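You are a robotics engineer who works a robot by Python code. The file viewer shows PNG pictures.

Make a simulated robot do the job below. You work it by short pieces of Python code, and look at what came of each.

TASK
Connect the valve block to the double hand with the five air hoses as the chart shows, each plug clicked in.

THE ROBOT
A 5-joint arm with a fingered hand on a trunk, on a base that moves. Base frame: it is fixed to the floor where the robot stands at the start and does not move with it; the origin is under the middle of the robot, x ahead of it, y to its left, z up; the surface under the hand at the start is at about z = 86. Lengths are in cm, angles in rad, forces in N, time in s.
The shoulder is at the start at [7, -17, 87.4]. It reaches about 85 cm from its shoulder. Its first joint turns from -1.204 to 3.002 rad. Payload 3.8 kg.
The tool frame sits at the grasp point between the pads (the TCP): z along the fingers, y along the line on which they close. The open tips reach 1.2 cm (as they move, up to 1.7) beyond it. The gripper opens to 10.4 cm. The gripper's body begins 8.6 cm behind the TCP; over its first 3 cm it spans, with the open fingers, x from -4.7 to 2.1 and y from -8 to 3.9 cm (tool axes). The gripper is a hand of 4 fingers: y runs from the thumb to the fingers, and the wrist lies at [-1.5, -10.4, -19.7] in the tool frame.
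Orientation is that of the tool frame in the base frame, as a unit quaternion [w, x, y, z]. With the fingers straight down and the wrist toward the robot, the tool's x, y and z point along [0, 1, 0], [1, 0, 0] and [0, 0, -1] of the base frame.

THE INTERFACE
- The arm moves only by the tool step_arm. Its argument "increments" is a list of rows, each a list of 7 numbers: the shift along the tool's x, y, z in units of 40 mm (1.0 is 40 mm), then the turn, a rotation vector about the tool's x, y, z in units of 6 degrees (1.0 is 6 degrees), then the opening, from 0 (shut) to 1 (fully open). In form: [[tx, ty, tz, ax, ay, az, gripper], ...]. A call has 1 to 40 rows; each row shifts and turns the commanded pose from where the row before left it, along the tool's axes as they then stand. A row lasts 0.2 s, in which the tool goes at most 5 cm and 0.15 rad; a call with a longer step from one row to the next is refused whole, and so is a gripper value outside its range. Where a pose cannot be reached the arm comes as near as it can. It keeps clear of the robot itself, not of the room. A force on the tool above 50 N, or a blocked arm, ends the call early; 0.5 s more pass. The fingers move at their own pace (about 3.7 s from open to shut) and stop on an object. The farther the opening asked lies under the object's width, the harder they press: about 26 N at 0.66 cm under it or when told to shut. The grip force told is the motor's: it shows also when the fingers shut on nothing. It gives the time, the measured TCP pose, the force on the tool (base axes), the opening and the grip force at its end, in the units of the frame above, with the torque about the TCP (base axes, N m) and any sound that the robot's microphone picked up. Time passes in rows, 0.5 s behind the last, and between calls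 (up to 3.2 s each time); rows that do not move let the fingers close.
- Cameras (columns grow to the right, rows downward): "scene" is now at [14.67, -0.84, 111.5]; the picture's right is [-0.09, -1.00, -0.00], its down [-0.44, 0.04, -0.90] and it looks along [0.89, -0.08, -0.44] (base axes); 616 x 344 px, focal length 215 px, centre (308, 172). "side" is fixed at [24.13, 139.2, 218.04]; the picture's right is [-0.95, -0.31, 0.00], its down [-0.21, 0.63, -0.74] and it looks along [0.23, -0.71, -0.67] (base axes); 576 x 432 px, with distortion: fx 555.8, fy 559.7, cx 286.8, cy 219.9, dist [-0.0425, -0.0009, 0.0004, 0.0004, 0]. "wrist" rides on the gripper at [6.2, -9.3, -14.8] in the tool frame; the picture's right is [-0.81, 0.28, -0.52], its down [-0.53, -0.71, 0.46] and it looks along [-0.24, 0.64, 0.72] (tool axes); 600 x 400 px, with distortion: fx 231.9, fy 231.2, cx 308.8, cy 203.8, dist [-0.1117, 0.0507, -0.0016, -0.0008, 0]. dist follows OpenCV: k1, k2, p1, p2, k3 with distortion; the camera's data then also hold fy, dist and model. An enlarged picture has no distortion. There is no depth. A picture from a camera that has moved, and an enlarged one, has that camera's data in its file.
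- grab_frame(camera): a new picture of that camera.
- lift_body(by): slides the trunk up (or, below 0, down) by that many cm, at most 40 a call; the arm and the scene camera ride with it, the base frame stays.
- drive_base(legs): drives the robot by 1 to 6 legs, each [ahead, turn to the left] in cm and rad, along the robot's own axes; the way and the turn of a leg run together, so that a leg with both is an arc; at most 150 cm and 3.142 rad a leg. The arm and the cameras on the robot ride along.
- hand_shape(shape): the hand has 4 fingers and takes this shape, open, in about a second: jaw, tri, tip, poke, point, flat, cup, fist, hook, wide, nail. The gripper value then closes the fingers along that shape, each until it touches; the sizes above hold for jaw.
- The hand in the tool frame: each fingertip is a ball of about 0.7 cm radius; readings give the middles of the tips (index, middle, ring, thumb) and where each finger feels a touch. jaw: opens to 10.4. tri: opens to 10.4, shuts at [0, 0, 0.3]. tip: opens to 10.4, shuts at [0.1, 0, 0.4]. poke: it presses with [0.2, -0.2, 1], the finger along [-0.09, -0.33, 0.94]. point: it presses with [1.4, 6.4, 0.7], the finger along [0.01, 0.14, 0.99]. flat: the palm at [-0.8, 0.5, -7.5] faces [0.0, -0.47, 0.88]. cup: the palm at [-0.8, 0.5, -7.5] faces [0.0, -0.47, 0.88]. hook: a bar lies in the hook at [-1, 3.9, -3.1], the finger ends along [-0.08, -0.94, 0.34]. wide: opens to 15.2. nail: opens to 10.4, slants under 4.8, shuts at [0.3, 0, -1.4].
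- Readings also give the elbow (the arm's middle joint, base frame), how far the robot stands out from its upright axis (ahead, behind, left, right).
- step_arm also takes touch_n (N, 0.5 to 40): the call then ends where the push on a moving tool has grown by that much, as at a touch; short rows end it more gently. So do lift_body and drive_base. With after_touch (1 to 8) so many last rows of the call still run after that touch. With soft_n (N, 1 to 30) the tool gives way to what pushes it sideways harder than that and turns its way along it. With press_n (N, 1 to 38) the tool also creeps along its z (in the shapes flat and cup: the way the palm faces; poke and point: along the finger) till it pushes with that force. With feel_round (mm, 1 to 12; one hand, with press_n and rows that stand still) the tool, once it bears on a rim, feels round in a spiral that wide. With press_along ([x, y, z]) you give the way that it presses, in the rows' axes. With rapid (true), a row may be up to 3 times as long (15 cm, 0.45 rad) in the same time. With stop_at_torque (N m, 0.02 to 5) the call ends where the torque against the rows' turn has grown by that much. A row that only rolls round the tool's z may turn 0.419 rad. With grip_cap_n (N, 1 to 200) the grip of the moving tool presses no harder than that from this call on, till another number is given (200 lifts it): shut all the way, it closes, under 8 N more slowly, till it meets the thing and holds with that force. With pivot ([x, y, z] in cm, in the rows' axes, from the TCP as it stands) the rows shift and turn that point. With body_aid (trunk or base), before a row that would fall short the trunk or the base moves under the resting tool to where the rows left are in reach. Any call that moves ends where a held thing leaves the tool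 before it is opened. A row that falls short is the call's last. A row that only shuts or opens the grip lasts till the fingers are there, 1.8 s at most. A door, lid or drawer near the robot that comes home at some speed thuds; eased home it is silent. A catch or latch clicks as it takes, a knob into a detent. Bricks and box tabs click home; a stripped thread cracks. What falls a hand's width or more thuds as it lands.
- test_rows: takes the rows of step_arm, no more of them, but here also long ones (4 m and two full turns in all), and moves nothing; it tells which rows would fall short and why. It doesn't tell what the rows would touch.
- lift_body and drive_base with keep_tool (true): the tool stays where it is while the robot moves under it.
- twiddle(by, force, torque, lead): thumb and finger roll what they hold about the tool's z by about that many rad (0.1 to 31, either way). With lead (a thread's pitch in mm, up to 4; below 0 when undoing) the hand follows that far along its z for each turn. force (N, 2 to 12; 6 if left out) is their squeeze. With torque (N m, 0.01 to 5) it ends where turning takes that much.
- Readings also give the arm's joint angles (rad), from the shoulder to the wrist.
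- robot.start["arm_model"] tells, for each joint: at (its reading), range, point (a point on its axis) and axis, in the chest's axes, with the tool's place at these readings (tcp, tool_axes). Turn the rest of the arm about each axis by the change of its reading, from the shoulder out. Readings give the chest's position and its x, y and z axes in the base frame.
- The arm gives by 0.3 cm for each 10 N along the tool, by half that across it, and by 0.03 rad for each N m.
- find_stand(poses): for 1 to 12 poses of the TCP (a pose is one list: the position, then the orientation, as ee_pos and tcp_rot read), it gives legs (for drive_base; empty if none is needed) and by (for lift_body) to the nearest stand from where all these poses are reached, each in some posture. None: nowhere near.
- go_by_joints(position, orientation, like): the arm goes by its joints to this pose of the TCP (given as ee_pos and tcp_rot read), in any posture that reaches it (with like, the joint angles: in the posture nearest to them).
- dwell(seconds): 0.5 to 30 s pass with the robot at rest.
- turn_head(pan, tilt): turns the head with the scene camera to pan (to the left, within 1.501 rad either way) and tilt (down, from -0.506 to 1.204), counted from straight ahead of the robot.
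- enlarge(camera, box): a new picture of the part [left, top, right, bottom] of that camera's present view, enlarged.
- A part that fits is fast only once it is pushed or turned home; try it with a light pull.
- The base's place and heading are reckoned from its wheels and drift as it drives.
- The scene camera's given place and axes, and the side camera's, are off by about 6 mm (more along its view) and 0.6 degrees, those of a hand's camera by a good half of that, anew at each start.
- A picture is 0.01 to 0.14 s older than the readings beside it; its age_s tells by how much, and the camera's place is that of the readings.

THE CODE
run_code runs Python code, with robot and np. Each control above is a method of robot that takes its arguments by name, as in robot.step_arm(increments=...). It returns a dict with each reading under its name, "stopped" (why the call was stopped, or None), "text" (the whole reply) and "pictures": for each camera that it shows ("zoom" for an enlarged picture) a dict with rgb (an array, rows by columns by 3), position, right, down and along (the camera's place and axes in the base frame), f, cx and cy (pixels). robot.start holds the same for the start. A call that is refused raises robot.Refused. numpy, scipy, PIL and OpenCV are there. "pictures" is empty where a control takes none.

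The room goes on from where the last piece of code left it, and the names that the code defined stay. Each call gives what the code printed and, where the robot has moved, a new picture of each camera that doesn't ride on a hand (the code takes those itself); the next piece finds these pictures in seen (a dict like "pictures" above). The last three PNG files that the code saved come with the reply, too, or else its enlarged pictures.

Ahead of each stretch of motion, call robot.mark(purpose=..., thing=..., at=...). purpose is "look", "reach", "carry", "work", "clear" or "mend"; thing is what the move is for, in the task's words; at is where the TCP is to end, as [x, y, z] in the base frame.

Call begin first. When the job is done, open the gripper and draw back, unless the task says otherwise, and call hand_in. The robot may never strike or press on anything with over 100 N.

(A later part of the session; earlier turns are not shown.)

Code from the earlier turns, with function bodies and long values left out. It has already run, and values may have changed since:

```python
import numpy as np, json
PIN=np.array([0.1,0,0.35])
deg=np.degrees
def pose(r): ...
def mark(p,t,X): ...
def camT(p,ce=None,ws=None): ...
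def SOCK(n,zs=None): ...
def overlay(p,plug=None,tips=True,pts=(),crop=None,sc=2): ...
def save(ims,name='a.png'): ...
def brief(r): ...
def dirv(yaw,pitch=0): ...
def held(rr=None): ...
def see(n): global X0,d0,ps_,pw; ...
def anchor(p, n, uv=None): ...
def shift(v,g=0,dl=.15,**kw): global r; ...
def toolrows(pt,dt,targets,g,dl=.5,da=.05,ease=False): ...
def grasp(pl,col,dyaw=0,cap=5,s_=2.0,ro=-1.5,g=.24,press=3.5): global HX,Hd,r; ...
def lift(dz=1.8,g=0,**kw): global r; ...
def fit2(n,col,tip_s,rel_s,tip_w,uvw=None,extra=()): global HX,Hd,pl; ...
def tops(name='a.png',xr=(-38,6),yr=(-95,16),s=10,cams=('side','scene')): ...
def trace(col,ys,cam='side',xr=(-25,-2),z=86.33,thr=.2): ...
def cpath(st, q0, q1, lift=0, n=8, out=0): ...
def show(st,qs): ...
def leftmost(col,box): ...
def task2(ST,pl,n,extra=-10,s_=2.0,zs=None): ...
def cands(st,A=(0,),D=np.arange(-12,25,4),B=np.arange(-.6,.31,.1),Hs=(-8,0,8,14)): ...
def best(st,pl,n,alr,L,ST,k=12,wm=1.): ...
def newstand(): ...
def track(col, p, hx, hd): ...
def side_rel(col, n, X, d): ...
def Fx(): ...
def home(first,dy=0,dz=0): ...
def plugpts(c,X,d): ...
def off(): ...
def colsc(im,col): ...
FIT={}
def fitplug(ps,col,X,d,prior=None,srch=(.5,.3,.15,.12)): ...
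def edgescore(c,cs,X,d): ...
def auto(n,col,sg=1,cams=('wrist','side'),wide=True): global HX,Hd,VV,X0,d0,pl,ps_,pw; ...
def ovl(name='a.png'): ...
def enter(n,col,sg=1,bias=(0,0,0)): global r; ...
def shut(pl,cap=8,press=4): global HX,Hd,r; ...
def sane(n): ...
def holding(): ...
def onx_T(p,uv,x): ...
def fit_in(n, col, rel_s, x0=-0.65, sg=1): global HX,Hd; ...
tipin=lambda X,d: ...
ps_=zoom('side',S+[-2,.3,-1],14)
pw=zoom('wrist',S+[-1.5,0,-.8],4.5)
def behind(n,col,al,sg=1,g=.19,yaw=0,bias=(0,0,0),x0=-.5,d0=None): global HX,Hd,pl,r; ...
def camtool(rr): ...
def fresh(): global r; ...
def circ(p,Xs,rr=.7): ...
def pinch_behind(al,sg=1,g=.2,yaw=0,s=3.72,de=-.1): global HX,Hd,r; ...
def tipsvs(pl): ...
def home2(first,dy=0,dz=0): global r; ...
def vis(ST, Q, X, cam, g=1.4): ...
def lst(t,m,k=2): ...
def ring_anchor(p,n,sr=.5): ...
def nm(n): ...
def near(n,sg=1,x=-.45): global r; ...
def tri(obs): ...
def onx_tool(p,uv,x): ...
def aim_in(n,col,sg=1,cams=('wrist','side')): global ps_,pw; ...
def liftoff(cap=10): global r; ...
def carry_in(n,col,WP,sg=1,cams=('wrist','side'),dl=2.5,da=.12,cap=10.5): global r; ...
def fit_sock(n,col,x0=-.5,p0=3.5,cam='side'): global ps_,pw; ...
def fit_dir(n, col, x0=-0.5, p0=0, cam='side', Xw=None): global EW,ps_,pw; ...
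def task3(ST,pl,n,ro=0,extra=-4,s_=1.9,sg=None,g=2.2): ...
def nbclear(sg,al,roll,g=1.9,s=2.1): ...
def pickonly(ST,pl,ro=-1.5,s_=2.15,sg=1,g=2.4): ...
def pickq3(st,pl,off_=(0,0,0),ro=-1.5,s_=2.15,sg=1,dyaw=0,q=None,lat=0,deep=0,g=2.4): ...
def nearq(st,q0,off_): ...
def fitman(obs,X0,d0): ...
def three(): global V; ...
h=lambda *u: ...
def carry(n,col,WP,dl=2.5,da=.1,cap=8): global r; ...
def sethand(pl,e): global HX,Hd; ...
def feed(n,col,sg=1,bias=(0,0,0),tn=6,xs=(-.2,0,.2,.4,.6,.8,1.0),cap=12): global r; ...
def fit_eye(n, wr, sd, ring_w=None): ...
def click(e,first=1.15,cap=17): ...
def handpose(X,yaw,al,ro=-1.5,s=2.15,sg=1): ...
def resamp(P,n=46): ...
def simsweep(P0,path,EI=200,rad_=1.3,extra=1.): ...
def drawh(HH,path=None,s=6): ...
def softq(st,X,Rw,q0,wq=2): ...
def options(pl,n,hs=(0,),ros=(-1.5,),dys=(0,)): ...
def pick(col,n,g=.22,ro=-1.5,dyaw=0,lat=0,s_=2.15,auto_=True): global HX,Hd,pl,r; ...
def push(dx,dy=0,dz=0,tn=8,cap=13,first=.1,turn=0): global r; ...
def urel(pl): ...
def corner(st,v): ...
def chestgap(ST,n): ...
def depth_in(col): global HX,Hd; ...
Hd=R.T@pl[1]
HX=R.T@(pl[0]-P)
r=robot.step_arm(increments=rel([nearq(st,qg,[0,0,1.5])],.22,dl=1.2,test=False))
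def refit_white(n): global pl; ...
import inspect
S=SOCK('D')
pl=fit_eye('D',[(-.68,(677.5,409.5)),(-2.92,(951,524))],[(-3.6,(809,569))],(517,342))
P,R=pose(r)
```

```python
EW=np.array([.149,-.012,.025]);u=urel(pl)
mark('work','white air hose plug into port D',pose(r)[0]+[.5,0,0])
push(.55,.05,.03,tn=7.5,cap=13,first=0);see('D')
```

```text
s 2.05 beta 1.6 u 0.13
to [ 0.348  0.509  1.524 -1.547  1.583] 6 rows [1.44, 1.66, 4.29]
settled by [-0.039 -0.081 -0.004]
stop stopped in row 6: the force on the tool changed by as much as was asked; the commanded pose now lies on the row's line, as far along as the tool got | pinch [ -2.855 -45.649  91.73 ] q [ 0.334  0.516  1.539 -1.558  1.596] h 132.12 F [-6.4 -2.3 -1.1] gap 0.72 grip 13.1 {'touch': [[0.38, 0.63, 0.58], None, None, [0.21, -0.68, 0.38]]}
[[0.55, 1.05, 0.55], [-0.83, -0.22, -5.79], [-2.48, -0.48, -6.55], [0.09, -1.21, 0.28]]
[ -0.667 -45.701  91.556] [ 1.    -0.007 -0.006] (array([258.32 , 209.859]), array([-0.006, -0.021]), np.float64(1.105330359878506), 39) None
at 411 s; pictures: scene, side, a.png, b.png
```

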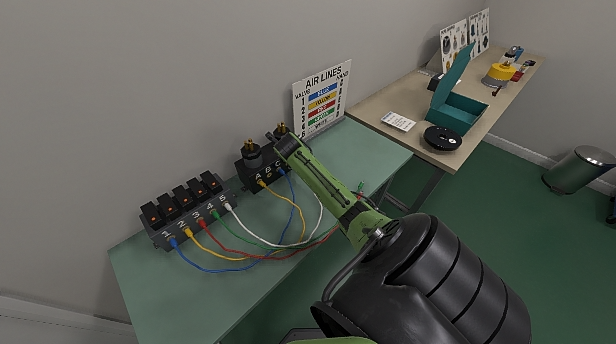

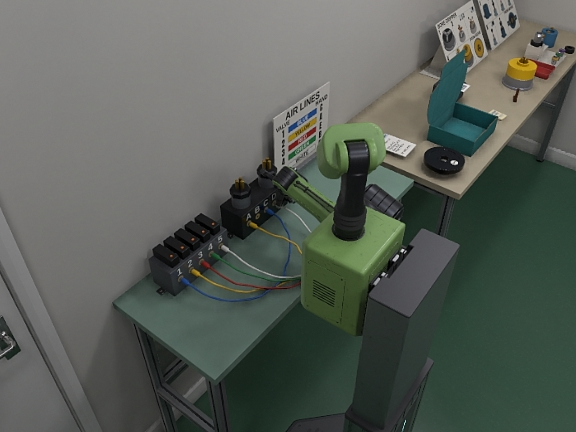

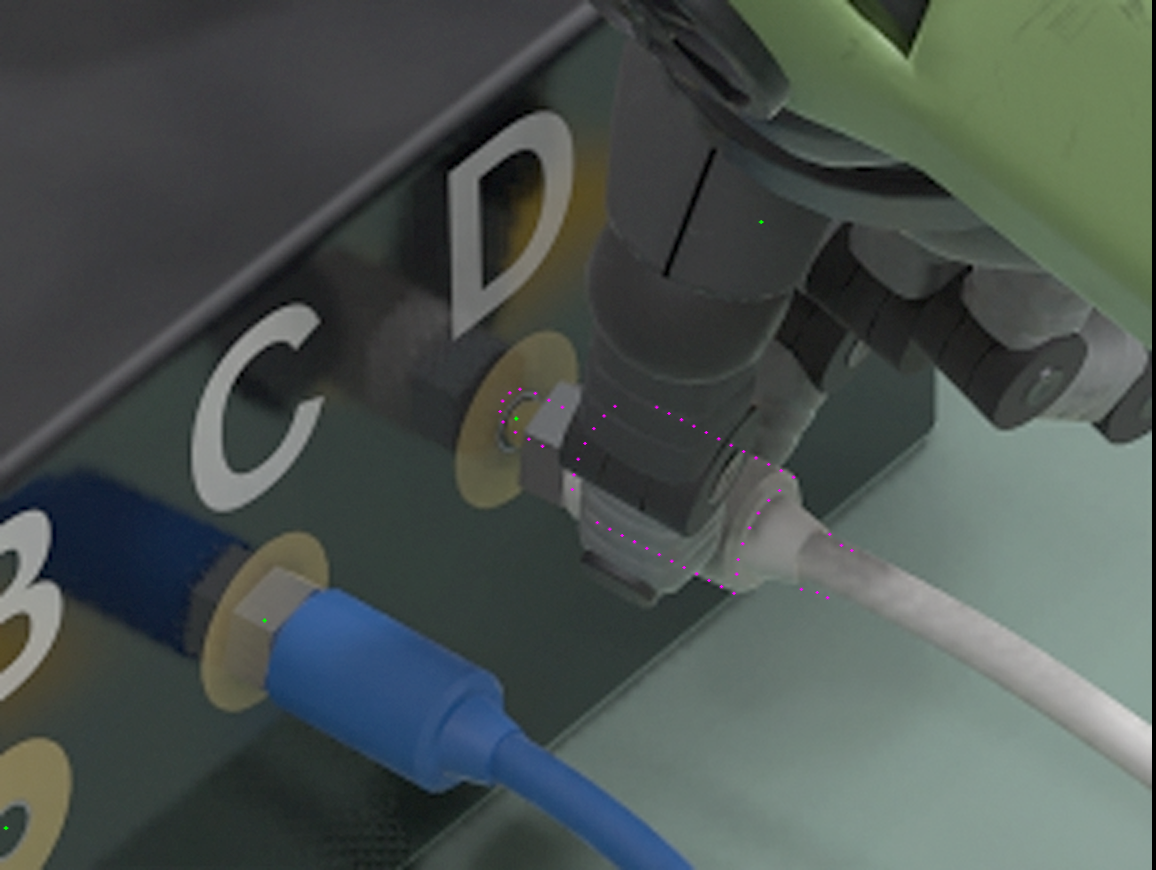

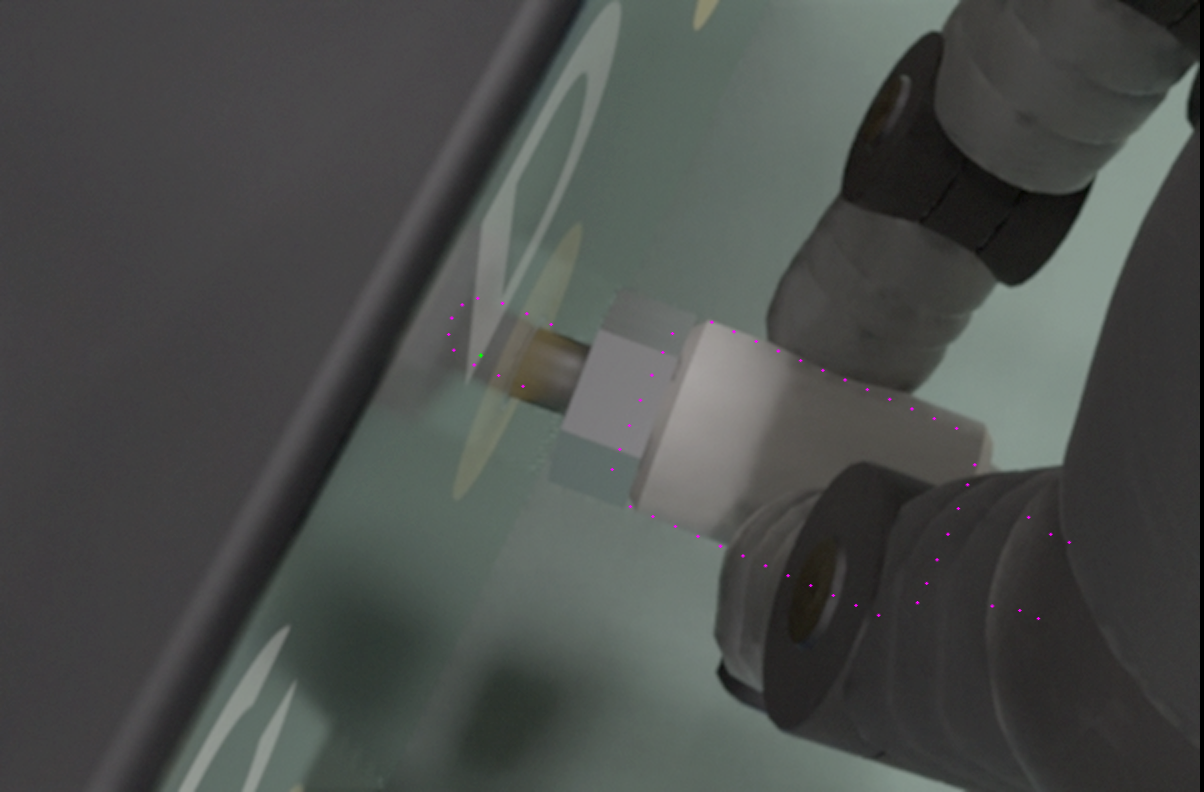

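```python
c0=camT(pw)['position'].copy()
pl=fit_eye('D',[(-.68,(675,415)),(-2.92,(952,513))],[(-3.6,(813,554))],(519,361))
EW=camT(pw)['position']-c0;u=urel(pl)
```

```text
anchor wrist [0.272 0.08  0.002]
hex -0.52 yaw 4.5 pitch 1.1 [-0.01  0.   -0.05 -0.01  0.03  0.02  0.04 -0.  ] pinch off axis [-0.211 -0.051]
s 2.06 beta -1.9 u 0.13
at 411 s; pictures: none, as the robot has not moved
```

```python
e=pl[0]-2.1*pl[1]-S
ok=click(e*.9,first=1.5+Fx()*.055);print(ok,r.get('heard'));see('D')
```

```text
to [ 0.374  0.501  1.49  -1.546  1.582] 11 rows [0.9, 1.14, 3.84]
settled by [-0.024  0.07   0.073]
stop stopped in row 9: the held thing left the tool; the commanded pose is now the measured one | pinch [ -1.731 -45.233  92.4  ] q [ 0.364  0.504  1.528 -1.561  1.582] h 132.23 F [-0.6 -2.5  2.2] gap 0.42 grip 4.4 {'touch': [[0.0, 0.49, 0.7], None, None, None]}
[[0.13, 0.68, 0.29], [-0.99, -0.29, -5.06], [-2.51, -0.71, -5.85], [0.04, -0.5, 0.12]]
None None
[  0.46  -45.272  92.248] [ 1.    -0.001  0.003] None None
at 414 s; pictures: scene, side, a.png, b.png
```

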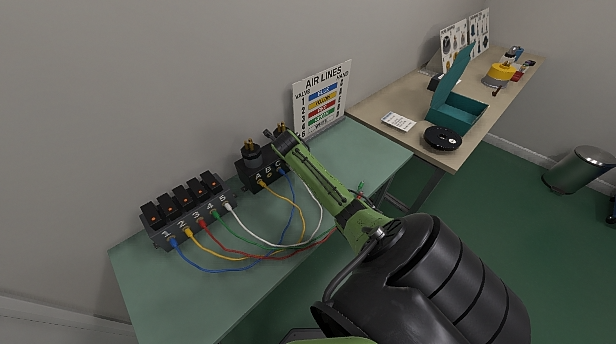

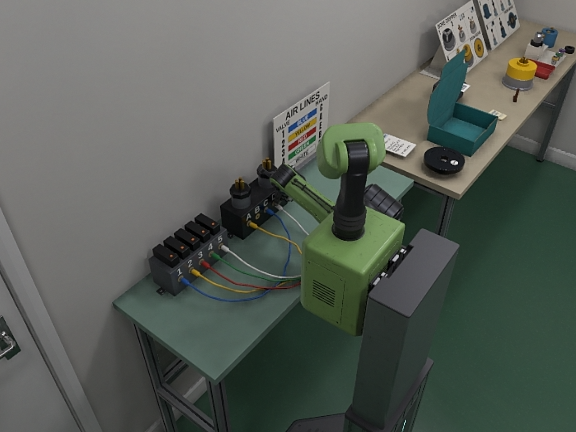

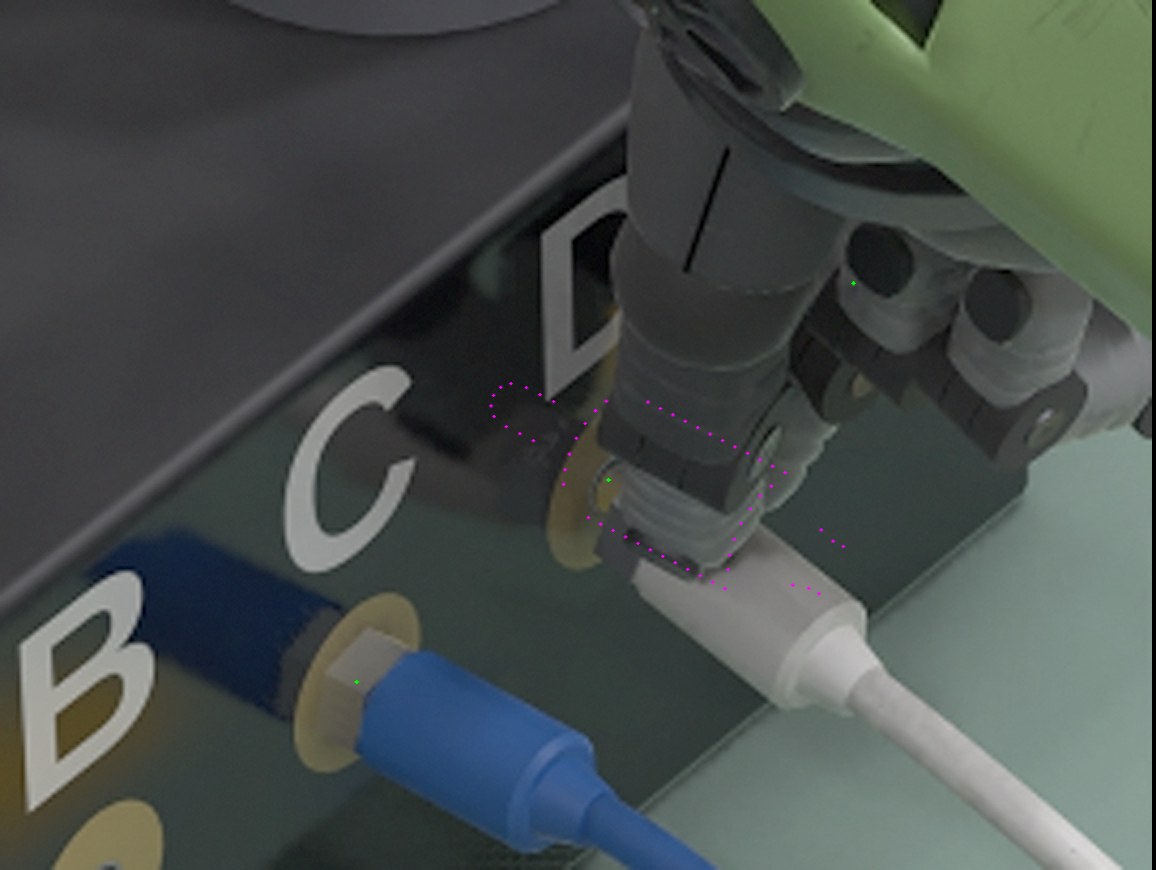

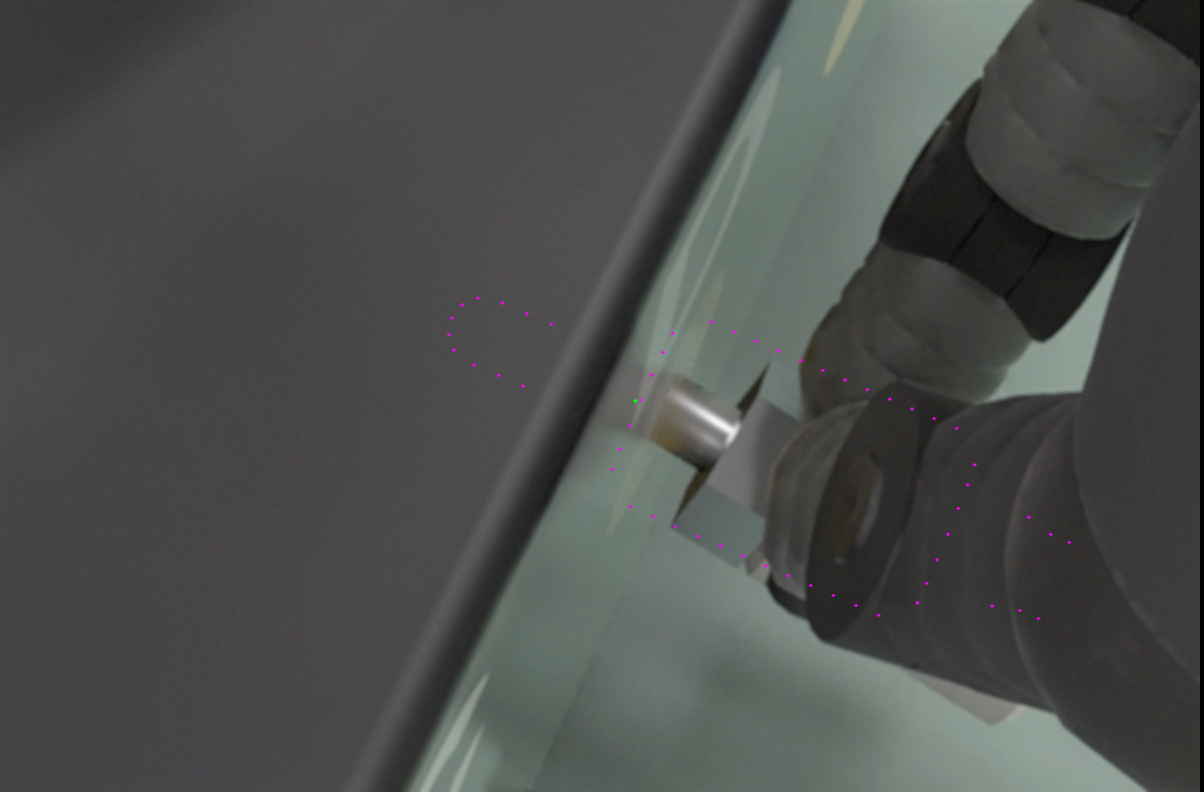

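```python
c0=camT(pw)['position'].copy()
pl=fit_eye('D',[(0,(721,445)),(-2.92,(1040,645))],[(-3.6,(863,690)),(-2.92,(824,656))],(666,402))
EW=camT(pw)['position']-c0
P,R=pose(r);print(P,R)
save([overlay(p,pl,crop=pl[0]-1.3*pl[1],tips=False) for p in(ps_,pw)],'c.png')
```

```text
anchor wrist [ 0.22   0.083 -0.017]
hex -0.55 yaw -6.1 pitch 9.3 [ 0.04 -0.02  0.06 -0.03 -0.02 -0.01  0.   -0.   -0.03 -0.01] pinch off axis [ 0.301 -0.438]
[ -1.94  -45.286  92.693] [[ 0.943  0.054  0.329]
 [ 0.003 -0.988  0.152]
 [ 0.333 -0.142 -0.932]]
at 414 s; pictures: c.png
```

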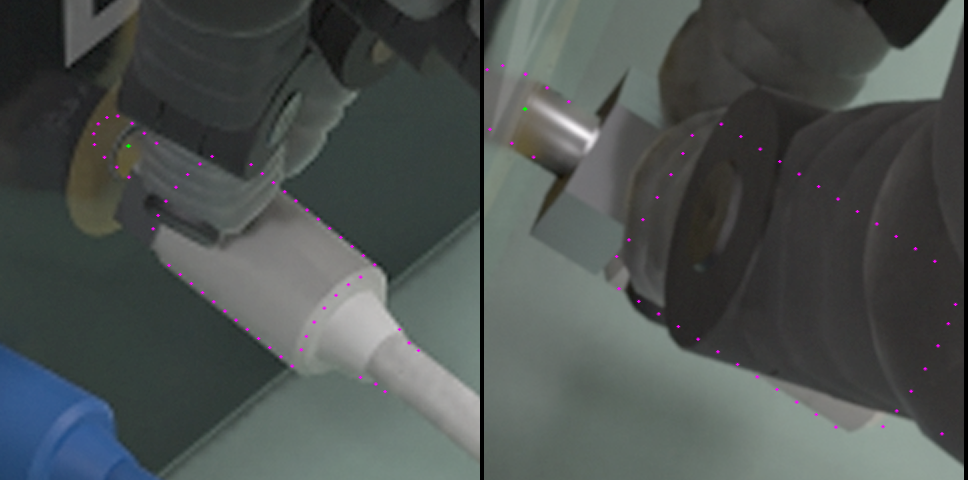

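```python
mark('mend','white air hose plug in port D',S+[-3,0,.8])
r=robot.step_arm(increments=[[0]*6+[.2]]);fresh();brief(r);print(r['fingertips'])
shift([-1.05,-.2,0],g=.2,dl=.55,touch_n=4);fresh();brief(r);print(r['fingertips'])
sethand((S-.55*dirv(-1,4),dirv(-1,4)),np.array([.2,.05,0]));see('D')
```

```text
settled by [0.048 0.128 0.101]
stop  | pinch [ -1.601 -45.099  92.237] q [ 0.363  0.502  1.524 -1.557  1.583] h 132.24 F [ 1.2 -0.4 -0.5] gap 2.1 grip 0.1 {'mean force': [-0.75, -0.48, 0.8]}
[[0.02, 1.84, 0.42], [-0.94, -0.34, -4.71], [-2.53, -0.69, -5.61], [0.04, -1.73, 0.3]]
to [ 0.327  0.516  1.569 -1.568  1.595] 2 rows [1.38, 1.63, 4.52]
stop  | pinch [ -2.81  -45.344  92.206] q [ 0.326  0.518  1.569 -1.571  1.595] h 132.3 F [-0.7  0.5 -0.2] gap 2.15 grip 0.1 {}
settled by [-0.109 -0.007  0.071]
stop  | pinch [ -2.919 -45.352  92.277] q [ 0.324  0.519  1.574 -1.575  1.598] h 132.3 F [-0.7  0.5 -0.2] gap 2.15 grip 0.1 {}
[[0.02, 1.84, 0.42], [-0.94, -0.34, -4.71], [-2.53, -0.69, -5.61], [0.04, -1.73, 0.3]]
in hand: hex front [1.916 0.388 1.685] dir [0.964 0.059 0.259] alpha 15.0 beta 3.4 ahead of pinch 2.12 axis off [-0.227  0.262  0.787]
[ -0.749 -45.54   91.58 ] [ 0.997 -0.017  0.07 ] None None
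at 416 s; pictures: scene, side, a.png, b.png
```

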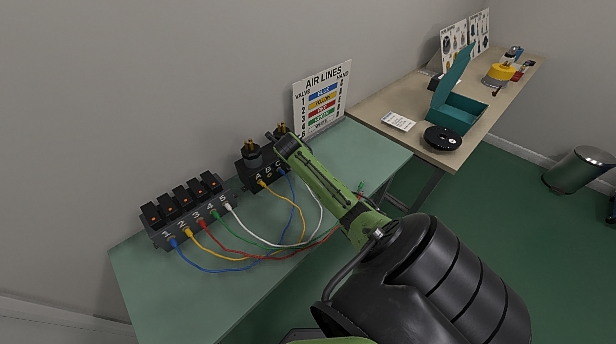

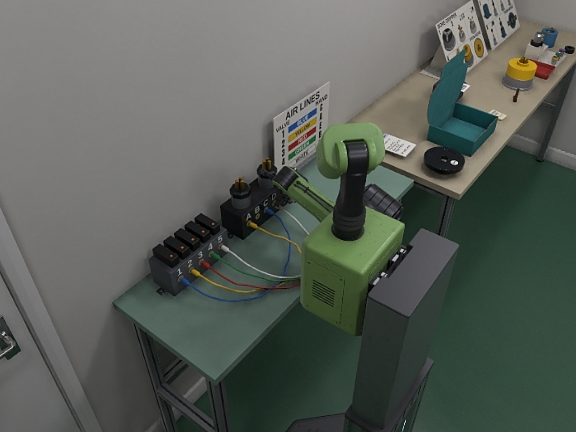

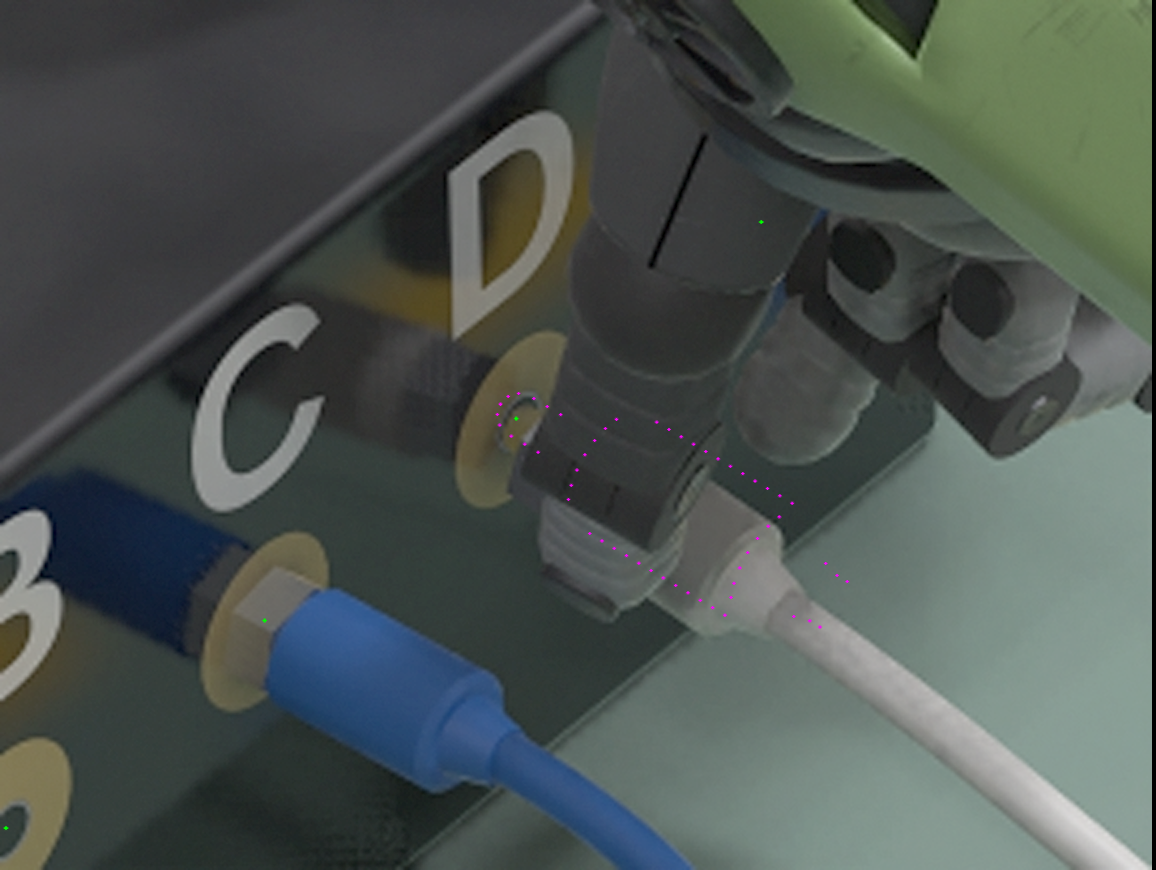

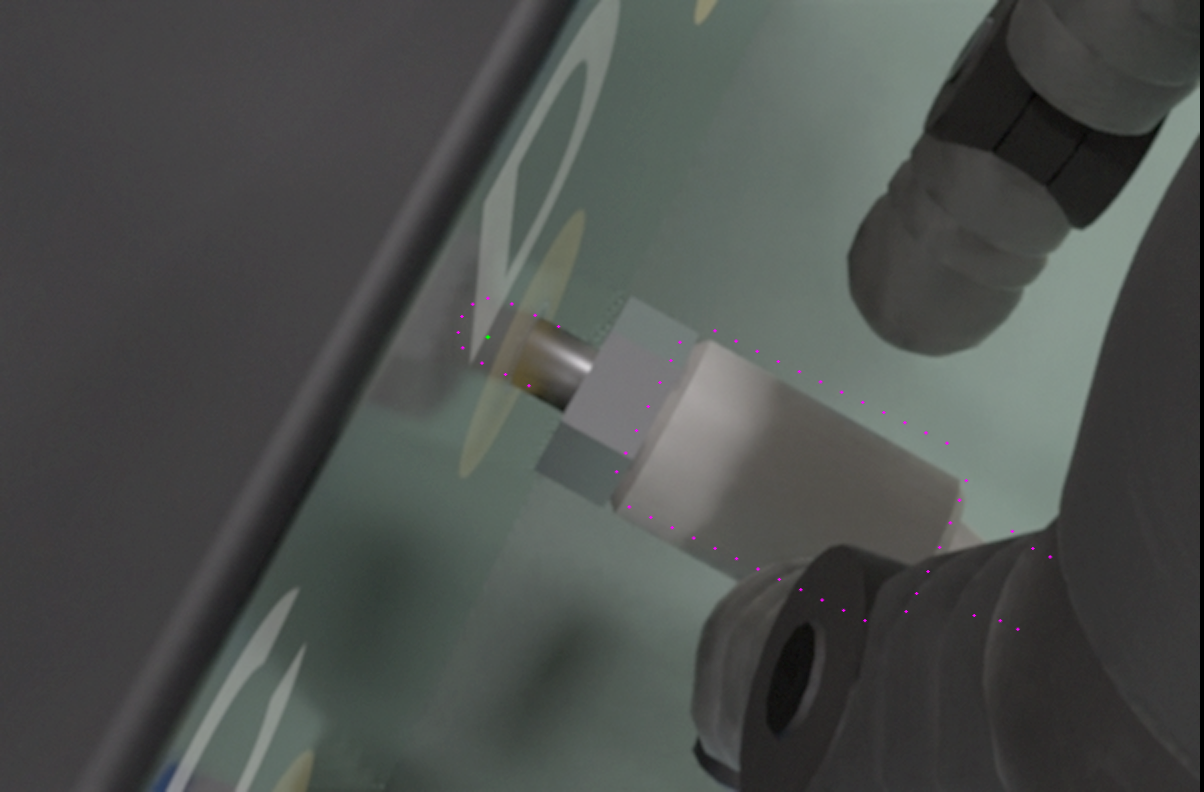

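```python
c0=camT(pw)['position'].copy()
pl=fit_eye('D',[(-.68,(664.5,427)),(-2.92,(916,566))],[(-3.6,(785,612)),(-2.92,(742,578))],(522,344))
EW=camT(pw)['position']-c0;sethand(pl,EW);urel(pl)
save([overlay(p,pl,crop=pl[0]-1.3*pl[1],tips=False) for p in(ps_,pw)],'c.png')
```

```text
anchor wrist [0.258 0.062 0.009]
hex -0.58 yaw -3.6 pitch 7.0 [ 0.01 -0.   -0.   -0.03  0.    0.02  0.01 -0.01 -0.    0.02] pinch off axis [ 0.175 -0.328]
in hand: hex front [1.821 0.368 1.701] dir [0.975 0.097 0.202] alpha 11.7 beta 5.6 ahead of pinch 1.99 axis off [-0.214  0.175  0.95 ]
s 1.99 beta 5.6 u -0.41
at 416 s; pictures: c.png
```

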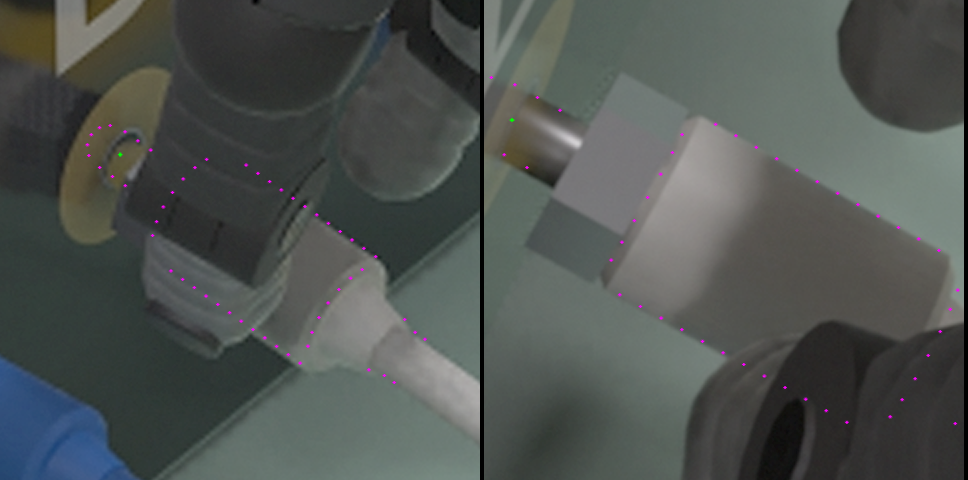

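```python
P,R=pose(r);dt=R.T@dirv(0);a=np.arctan2(dt[2],dt[0]);wt=np.array([-np.sin(a),0,np.cos(a)]);print(dt,deg(a))
pt=PIN+[0,.1,0]-.25*wt
rows,end=toolrows(pt,dt,[(pl[0]-2.08*pl[1]-EW,dirv(0))],.2,dl=.45,da=.07)
mark('mend','white air hose plug in port D',end)
r=robot.step_arm(increments=rows+[[0]*6+[.2]],touch_n=4);fresh();brief(r)
sethand(pl,EW)
if not r['stopped'] and -.42<(HX-((HX-PIN)@Hd)*Hd-PIN)[2]<-.1:
    r=robot.step_arm(increments=[[0]*6+[0]]*2,grip_cap_n=7.5);fresh();brief(r);print(r['fingertips']);sethand(pl,EW)
see('D')
```

```text
[0.944 0.051 0.327] 19.1236063330207
to [ 0.315  0.51   1.548 -1.54   1.604] 3 rows [2.14, 2.39, 4.55]
settled by [-0.171  0.046 -0.053]
stop  | pinch [ -2.656 -45.251  90.933] q [ 0.316  0.509  1.538 -1.528  1.601] h 132.3 F [-0.3  0.4 -0.3] gap 2.15 grip 0.1 {}
in hand: hex front [2.016 0.285 0.348] dir [0.974 0.101 0.203] alpha 11.8 beta 5.8 ahead of pinch 1.89 axis off [ 0.071  0.093 -0.388]
settled by [-0.161  0.038 -0.044]
stop  | pinch [ -2.693 -45.276  90.922] q [ 0.314  0.509  1.539 -1.527  1.602] h 132.3 F [ 0.2 -0.2 -0.6] gap 1.12 grip 7.6 {'mean force': [-0.03, -0.07, -0.09], 'touch': [[0.21, 0.75, 0.33], None, None, [0.02, -0.69, 0.05]]}
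[[0.07, 1.27, 0.45], [-0.9, -0.3, -5.37], [-2.48, -0.72, -6.21], [-0.01, -1.21, 0.25]]
in hand: hex front [2.055 0.259 0.352] dir [0.974 0.1   0.203] alpha 11.8 beta 5.8 ahead of pinch 1.93 axis off [ 0.074  0.065 -0.39 ]
[ -0.834 -45.519  91.536] [ 0.991 -0.063  0.121] None None
at 418 s; pictures: scene, side, a.png, b.png
```

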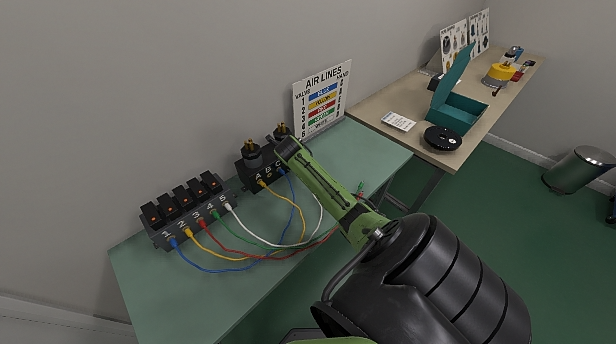

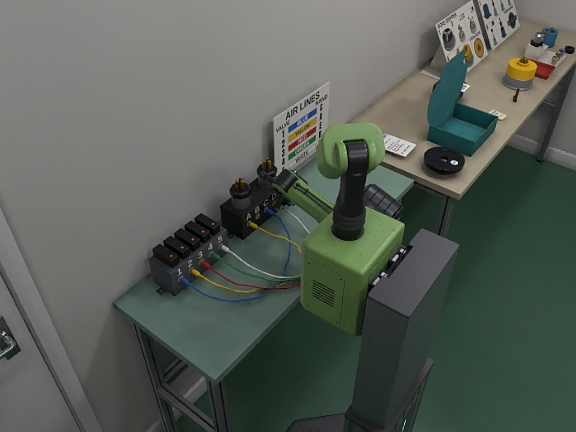

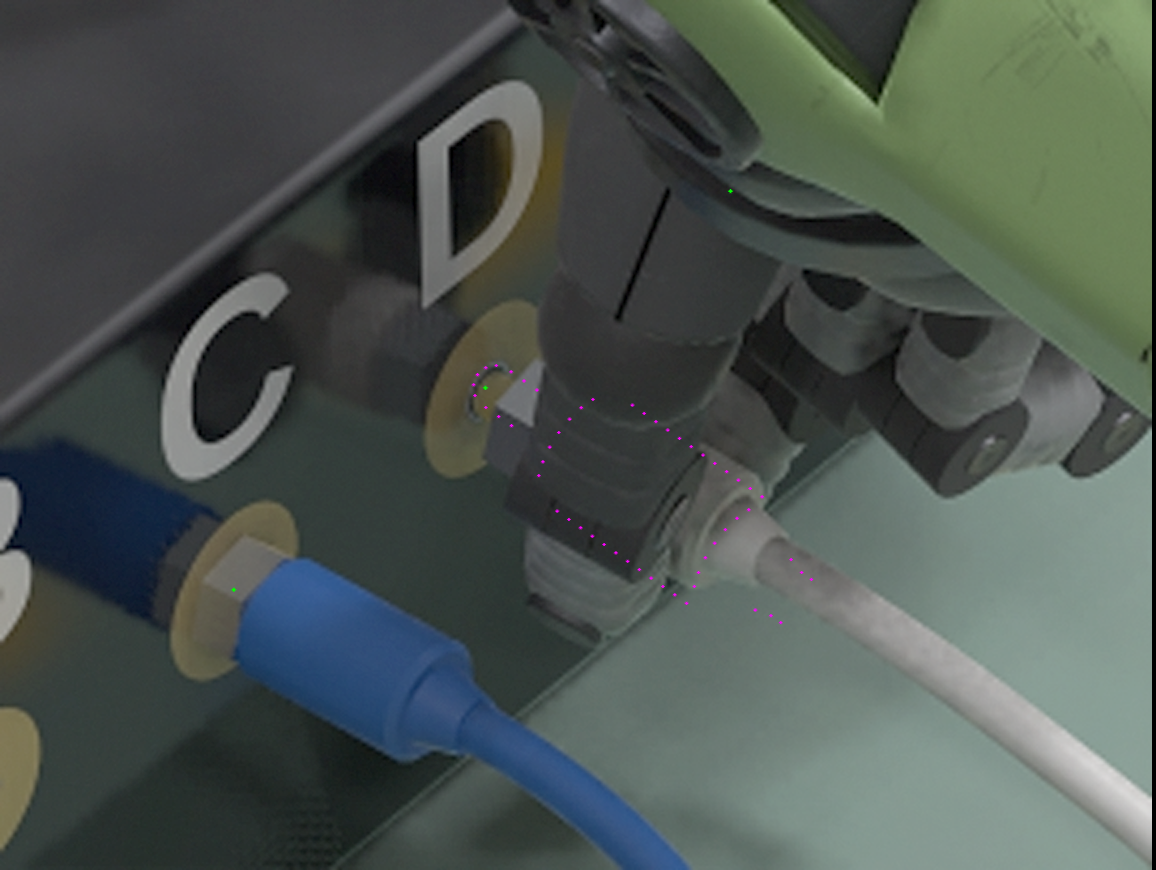

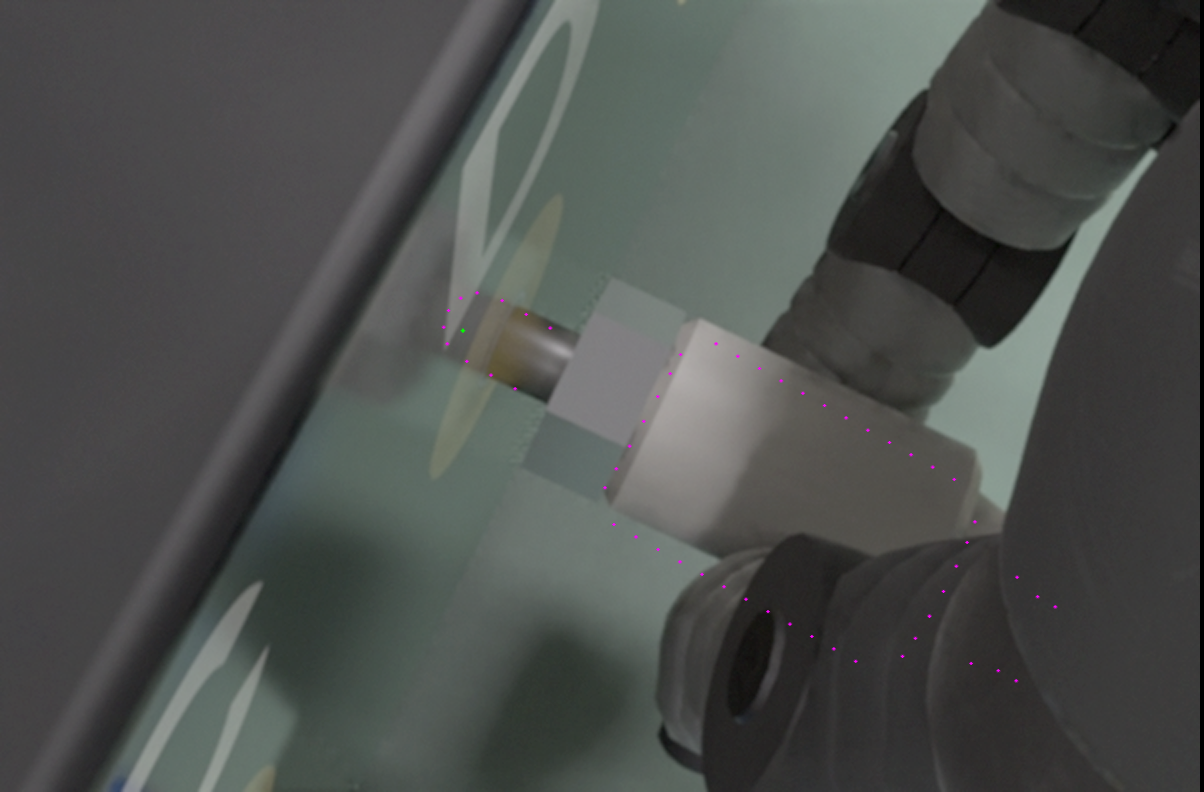

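```python
c0=camT(pw)['position'].copy()
pl=fit_eye('D',[(-.68,(655.5,411.5)),(-2.92,(931,541))],[(-3.6,(773,561)),(-2.92,(727,532))],(496,337))
EW=camT(pw)['position']-c0;sethand(pl,EW);urel(pl)
save([overlay(p,pl,crop=pl[0]-1.3*pl[1],tips=False) for p in(ps_,pw)],'c.png')
```

```text
anchor wrist [0.234 0.059 0.006]
hex -0.58 yaw 0.7 pitch 6.0 [-0.    0.   -0.02 -0.01  0.01  0.01  0.01 -0.   -0.    0.01] pinch off axis [-0.035 -0.278]
in hand: hex front [2.081 0.306 0.337] dir [0.972 0.029 0.232] alpha 13.4 beta 1.6 ahead of pinch 1.93 axis off [ 0.103  0.251 -0.461]
s 1.93 beta 1.6 u 0.44
at 418 s; pictures: c.png
```

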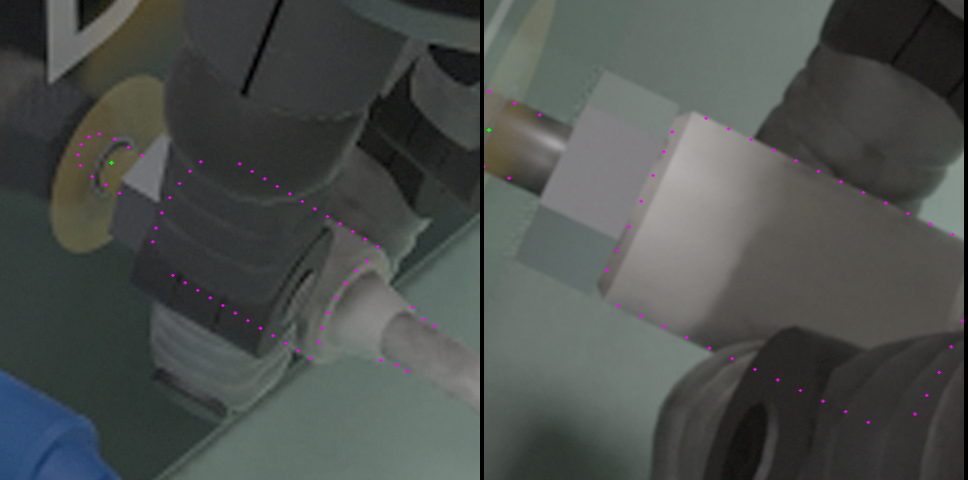

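```python
mark('work','white air hose plug into port D',pose(r)[0]+[.5,0,.2])
push(.55,.06,.22,tn=8,cap=12,first=0.05);see('D')
```

```text
to [ 0.334  0.503  1.52  -1.527  1.593] 7 rows [1.5, 1.74, 4.08]
settled by [0.008 0.186 0.05 ]
stop  | pinch [ -2.396 -45.07   91.066] q [ 0.336  0.501  1.523 -1.536  1.595] h 132.38 F [-7.1 -1.  -1.6] gap 0.91 grip 12.1 {'touch': [[0.09, 0.78, 0.35], None, None, [-0.08, -0.64, 0.08]]}
[[0.07, 1.27, 0.45], [-0.88, -0.25, -5.88], [-2.41, -0.39, -6.66], [-0.12, -1.17, 0.2]]
[ -0.514 -45.374  91.685] [0.995 0.008 0.099] None None
at 420 s; pictures: scene, side, a.png, b.png
```

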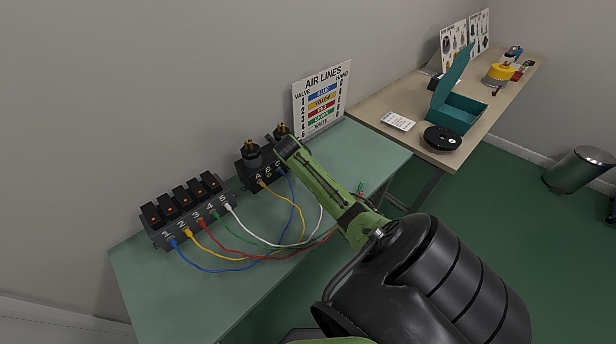

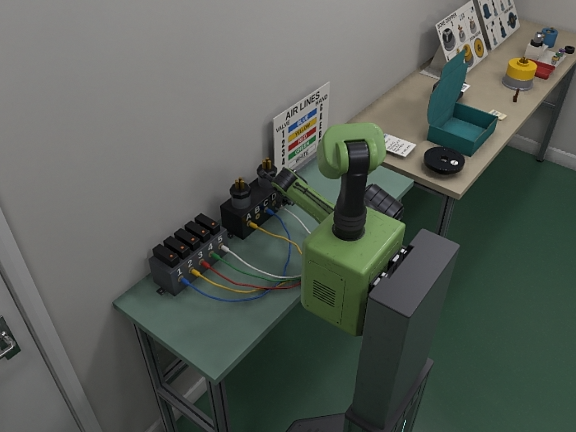

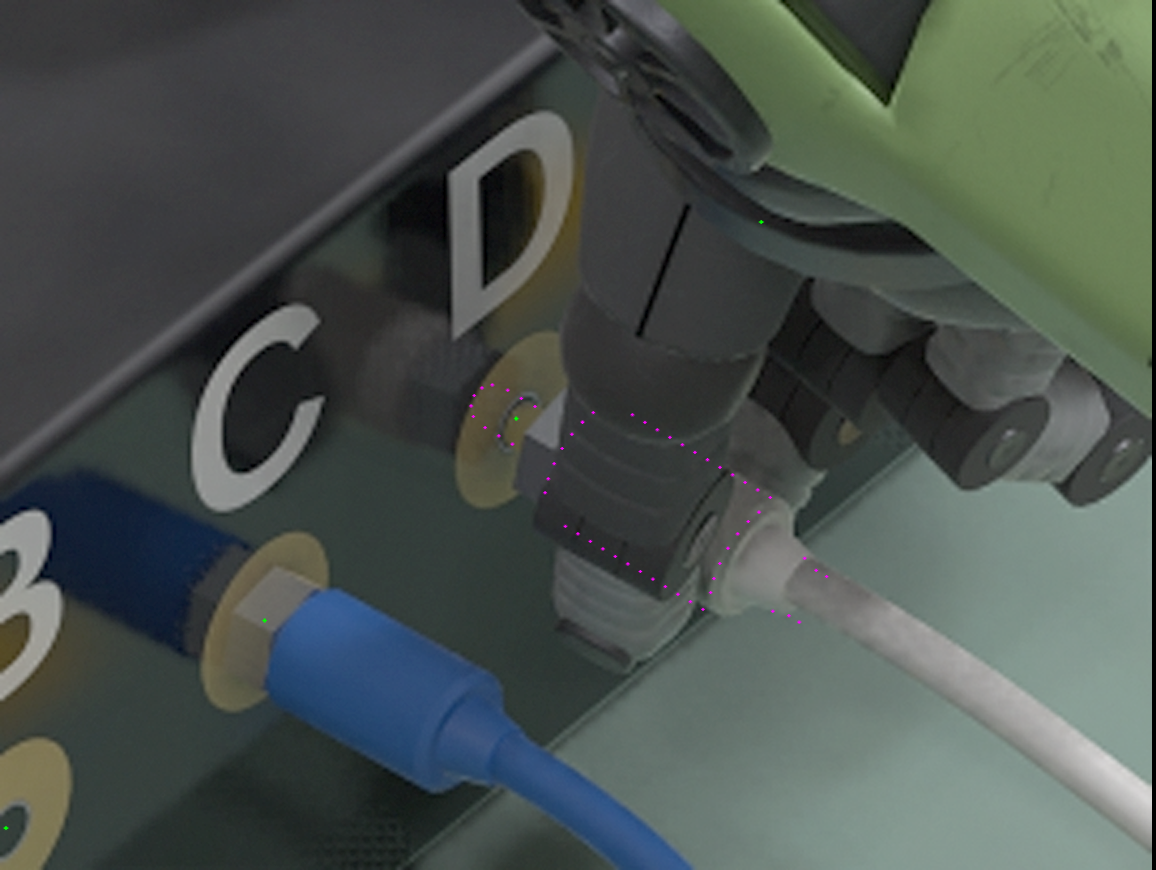

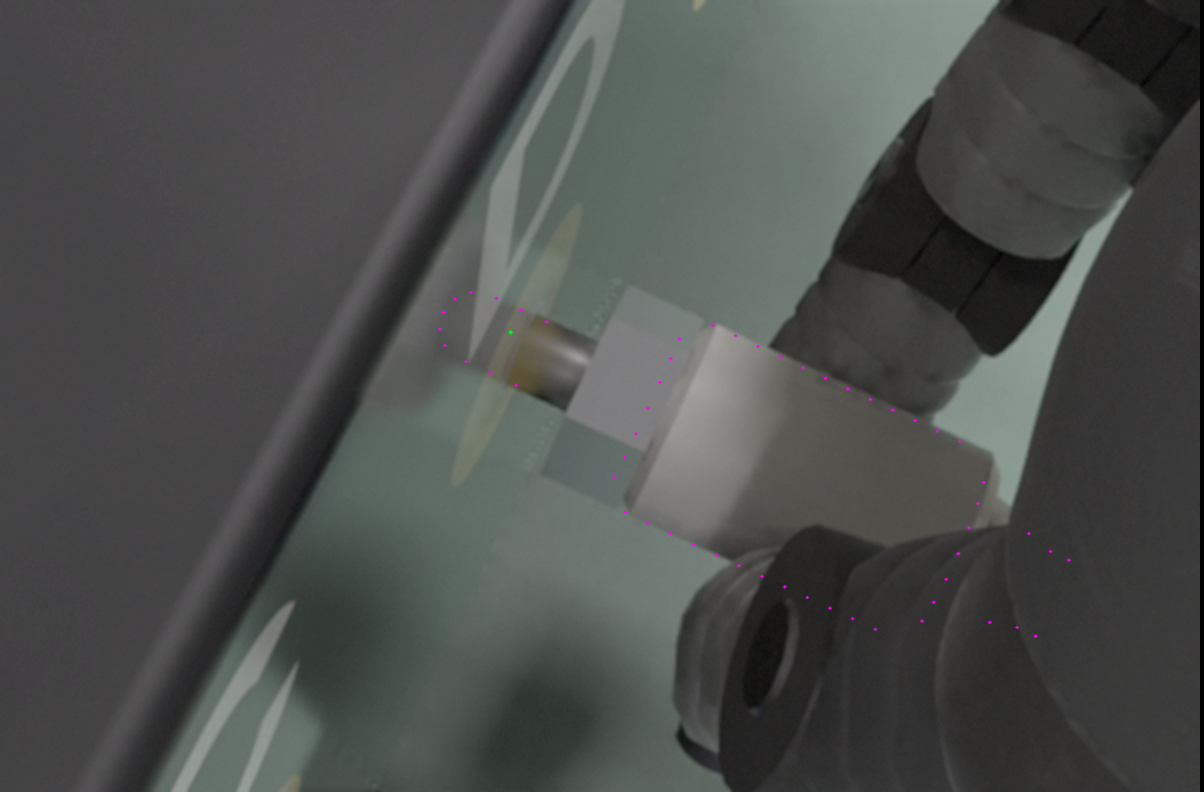

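```python
c0=camT(pw)['position'].copy()
pl=fit_eye('D',[(-.68,(674.5,417.5)),(-2.92,(948,546))],[(-3.6,(803,582)),(-2.92,(757,556))],(517,346))
EW=camT(pw)['position']-c0;sethand(pl,EW);urel(pl)
save([overlay(p,pl,crop=pl[0]-1.3*pl[1],tips=False) for p in(ps_,pw)],'c.png')
```

```text
anchor wrist [ 0.081 -0.062  0.037]
hex -0.57 yaw 0.1 pitch 3.9 [-0.    0.   -0.03 -0.    0.04 -0.01 -0.01  0.02 -0.02  0.01] pinch off axis [-0.008 -0.182]
in hand: hex front [1.908 0.386 0.416] dir [0.965 0.039 0.261] alpha 15.1 beta 2.2 ahead of pinch 1.78 axis off [ 0.095  0.317 -0.397]
s 1.78 beta 2.2 u 0.45
at 420 s; pictures: c.png
```

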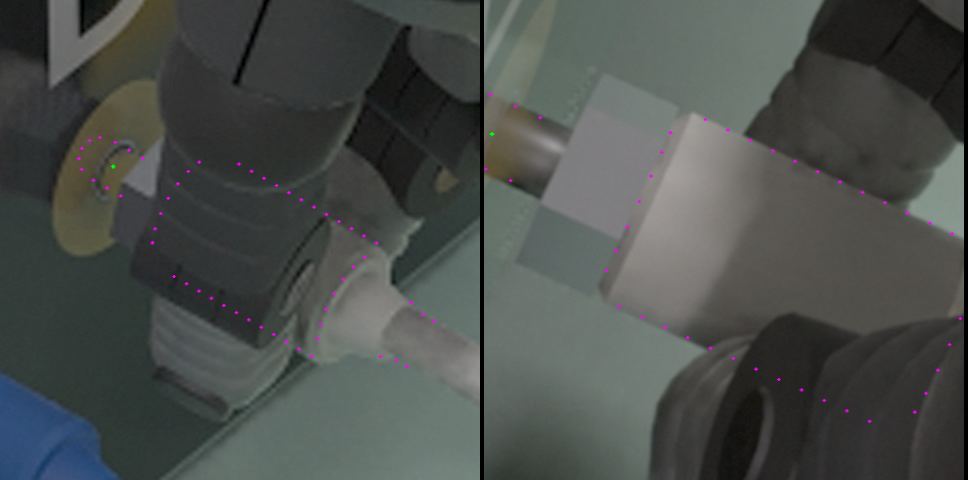

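```python
e=pl[0]-2.1*pl[1]-S
ok=click(e*1.0,first=1.5+Fx()*.055);print(ok,r.get('heard'));see('D')
```

```text
to [ 0.375  0.49   1.476 -1.525  1.579] 11 rows [0.58, 0.82, 3.57]
settled by [ 0.008  0.185 -0.124]
stop  | pinch [ -1.798 -45.201  91.001] q [ 0.367  0.491  1.475 -1.524  1.585] h 132.39 F [-17.1  -0.7  -2.7] gap 0.94 grip 17.1 {'touch': [[0.12, 0.72, 0.32], None, None, [-0.03, -0.68, 0.09]], 'heard': 'snap'}
[[0.19, 1.1, 0.41], [-0.88, -0.25, -5.88], [-2.41, -0.39, -6.66], [-0.12, -1.17, 0.2]]
to [ 0.317  0.506  1.541 -1.544  1.604] 5 rows [1.42, 1.65, 3.86]
stop  | pinch [ -2.028 -45.206  91.217] q [ 0.332  0.504  1.529 -1.534  1.592] h 132.31 F [ 3.3 -1.7 -3.2] gap 0.94 grip 16.5 {'touch': [[0.2, 0.85, 0.36], None, None, [0.25, -0.61, 0.14]]}
settled by [-0.286  0.086 -0.04 ]
True None
[ -0.565 -45.475  91.664] [0.997 0.01  0.073] None None
at 424 s; pictures: scene, side, a.png, b.png
```

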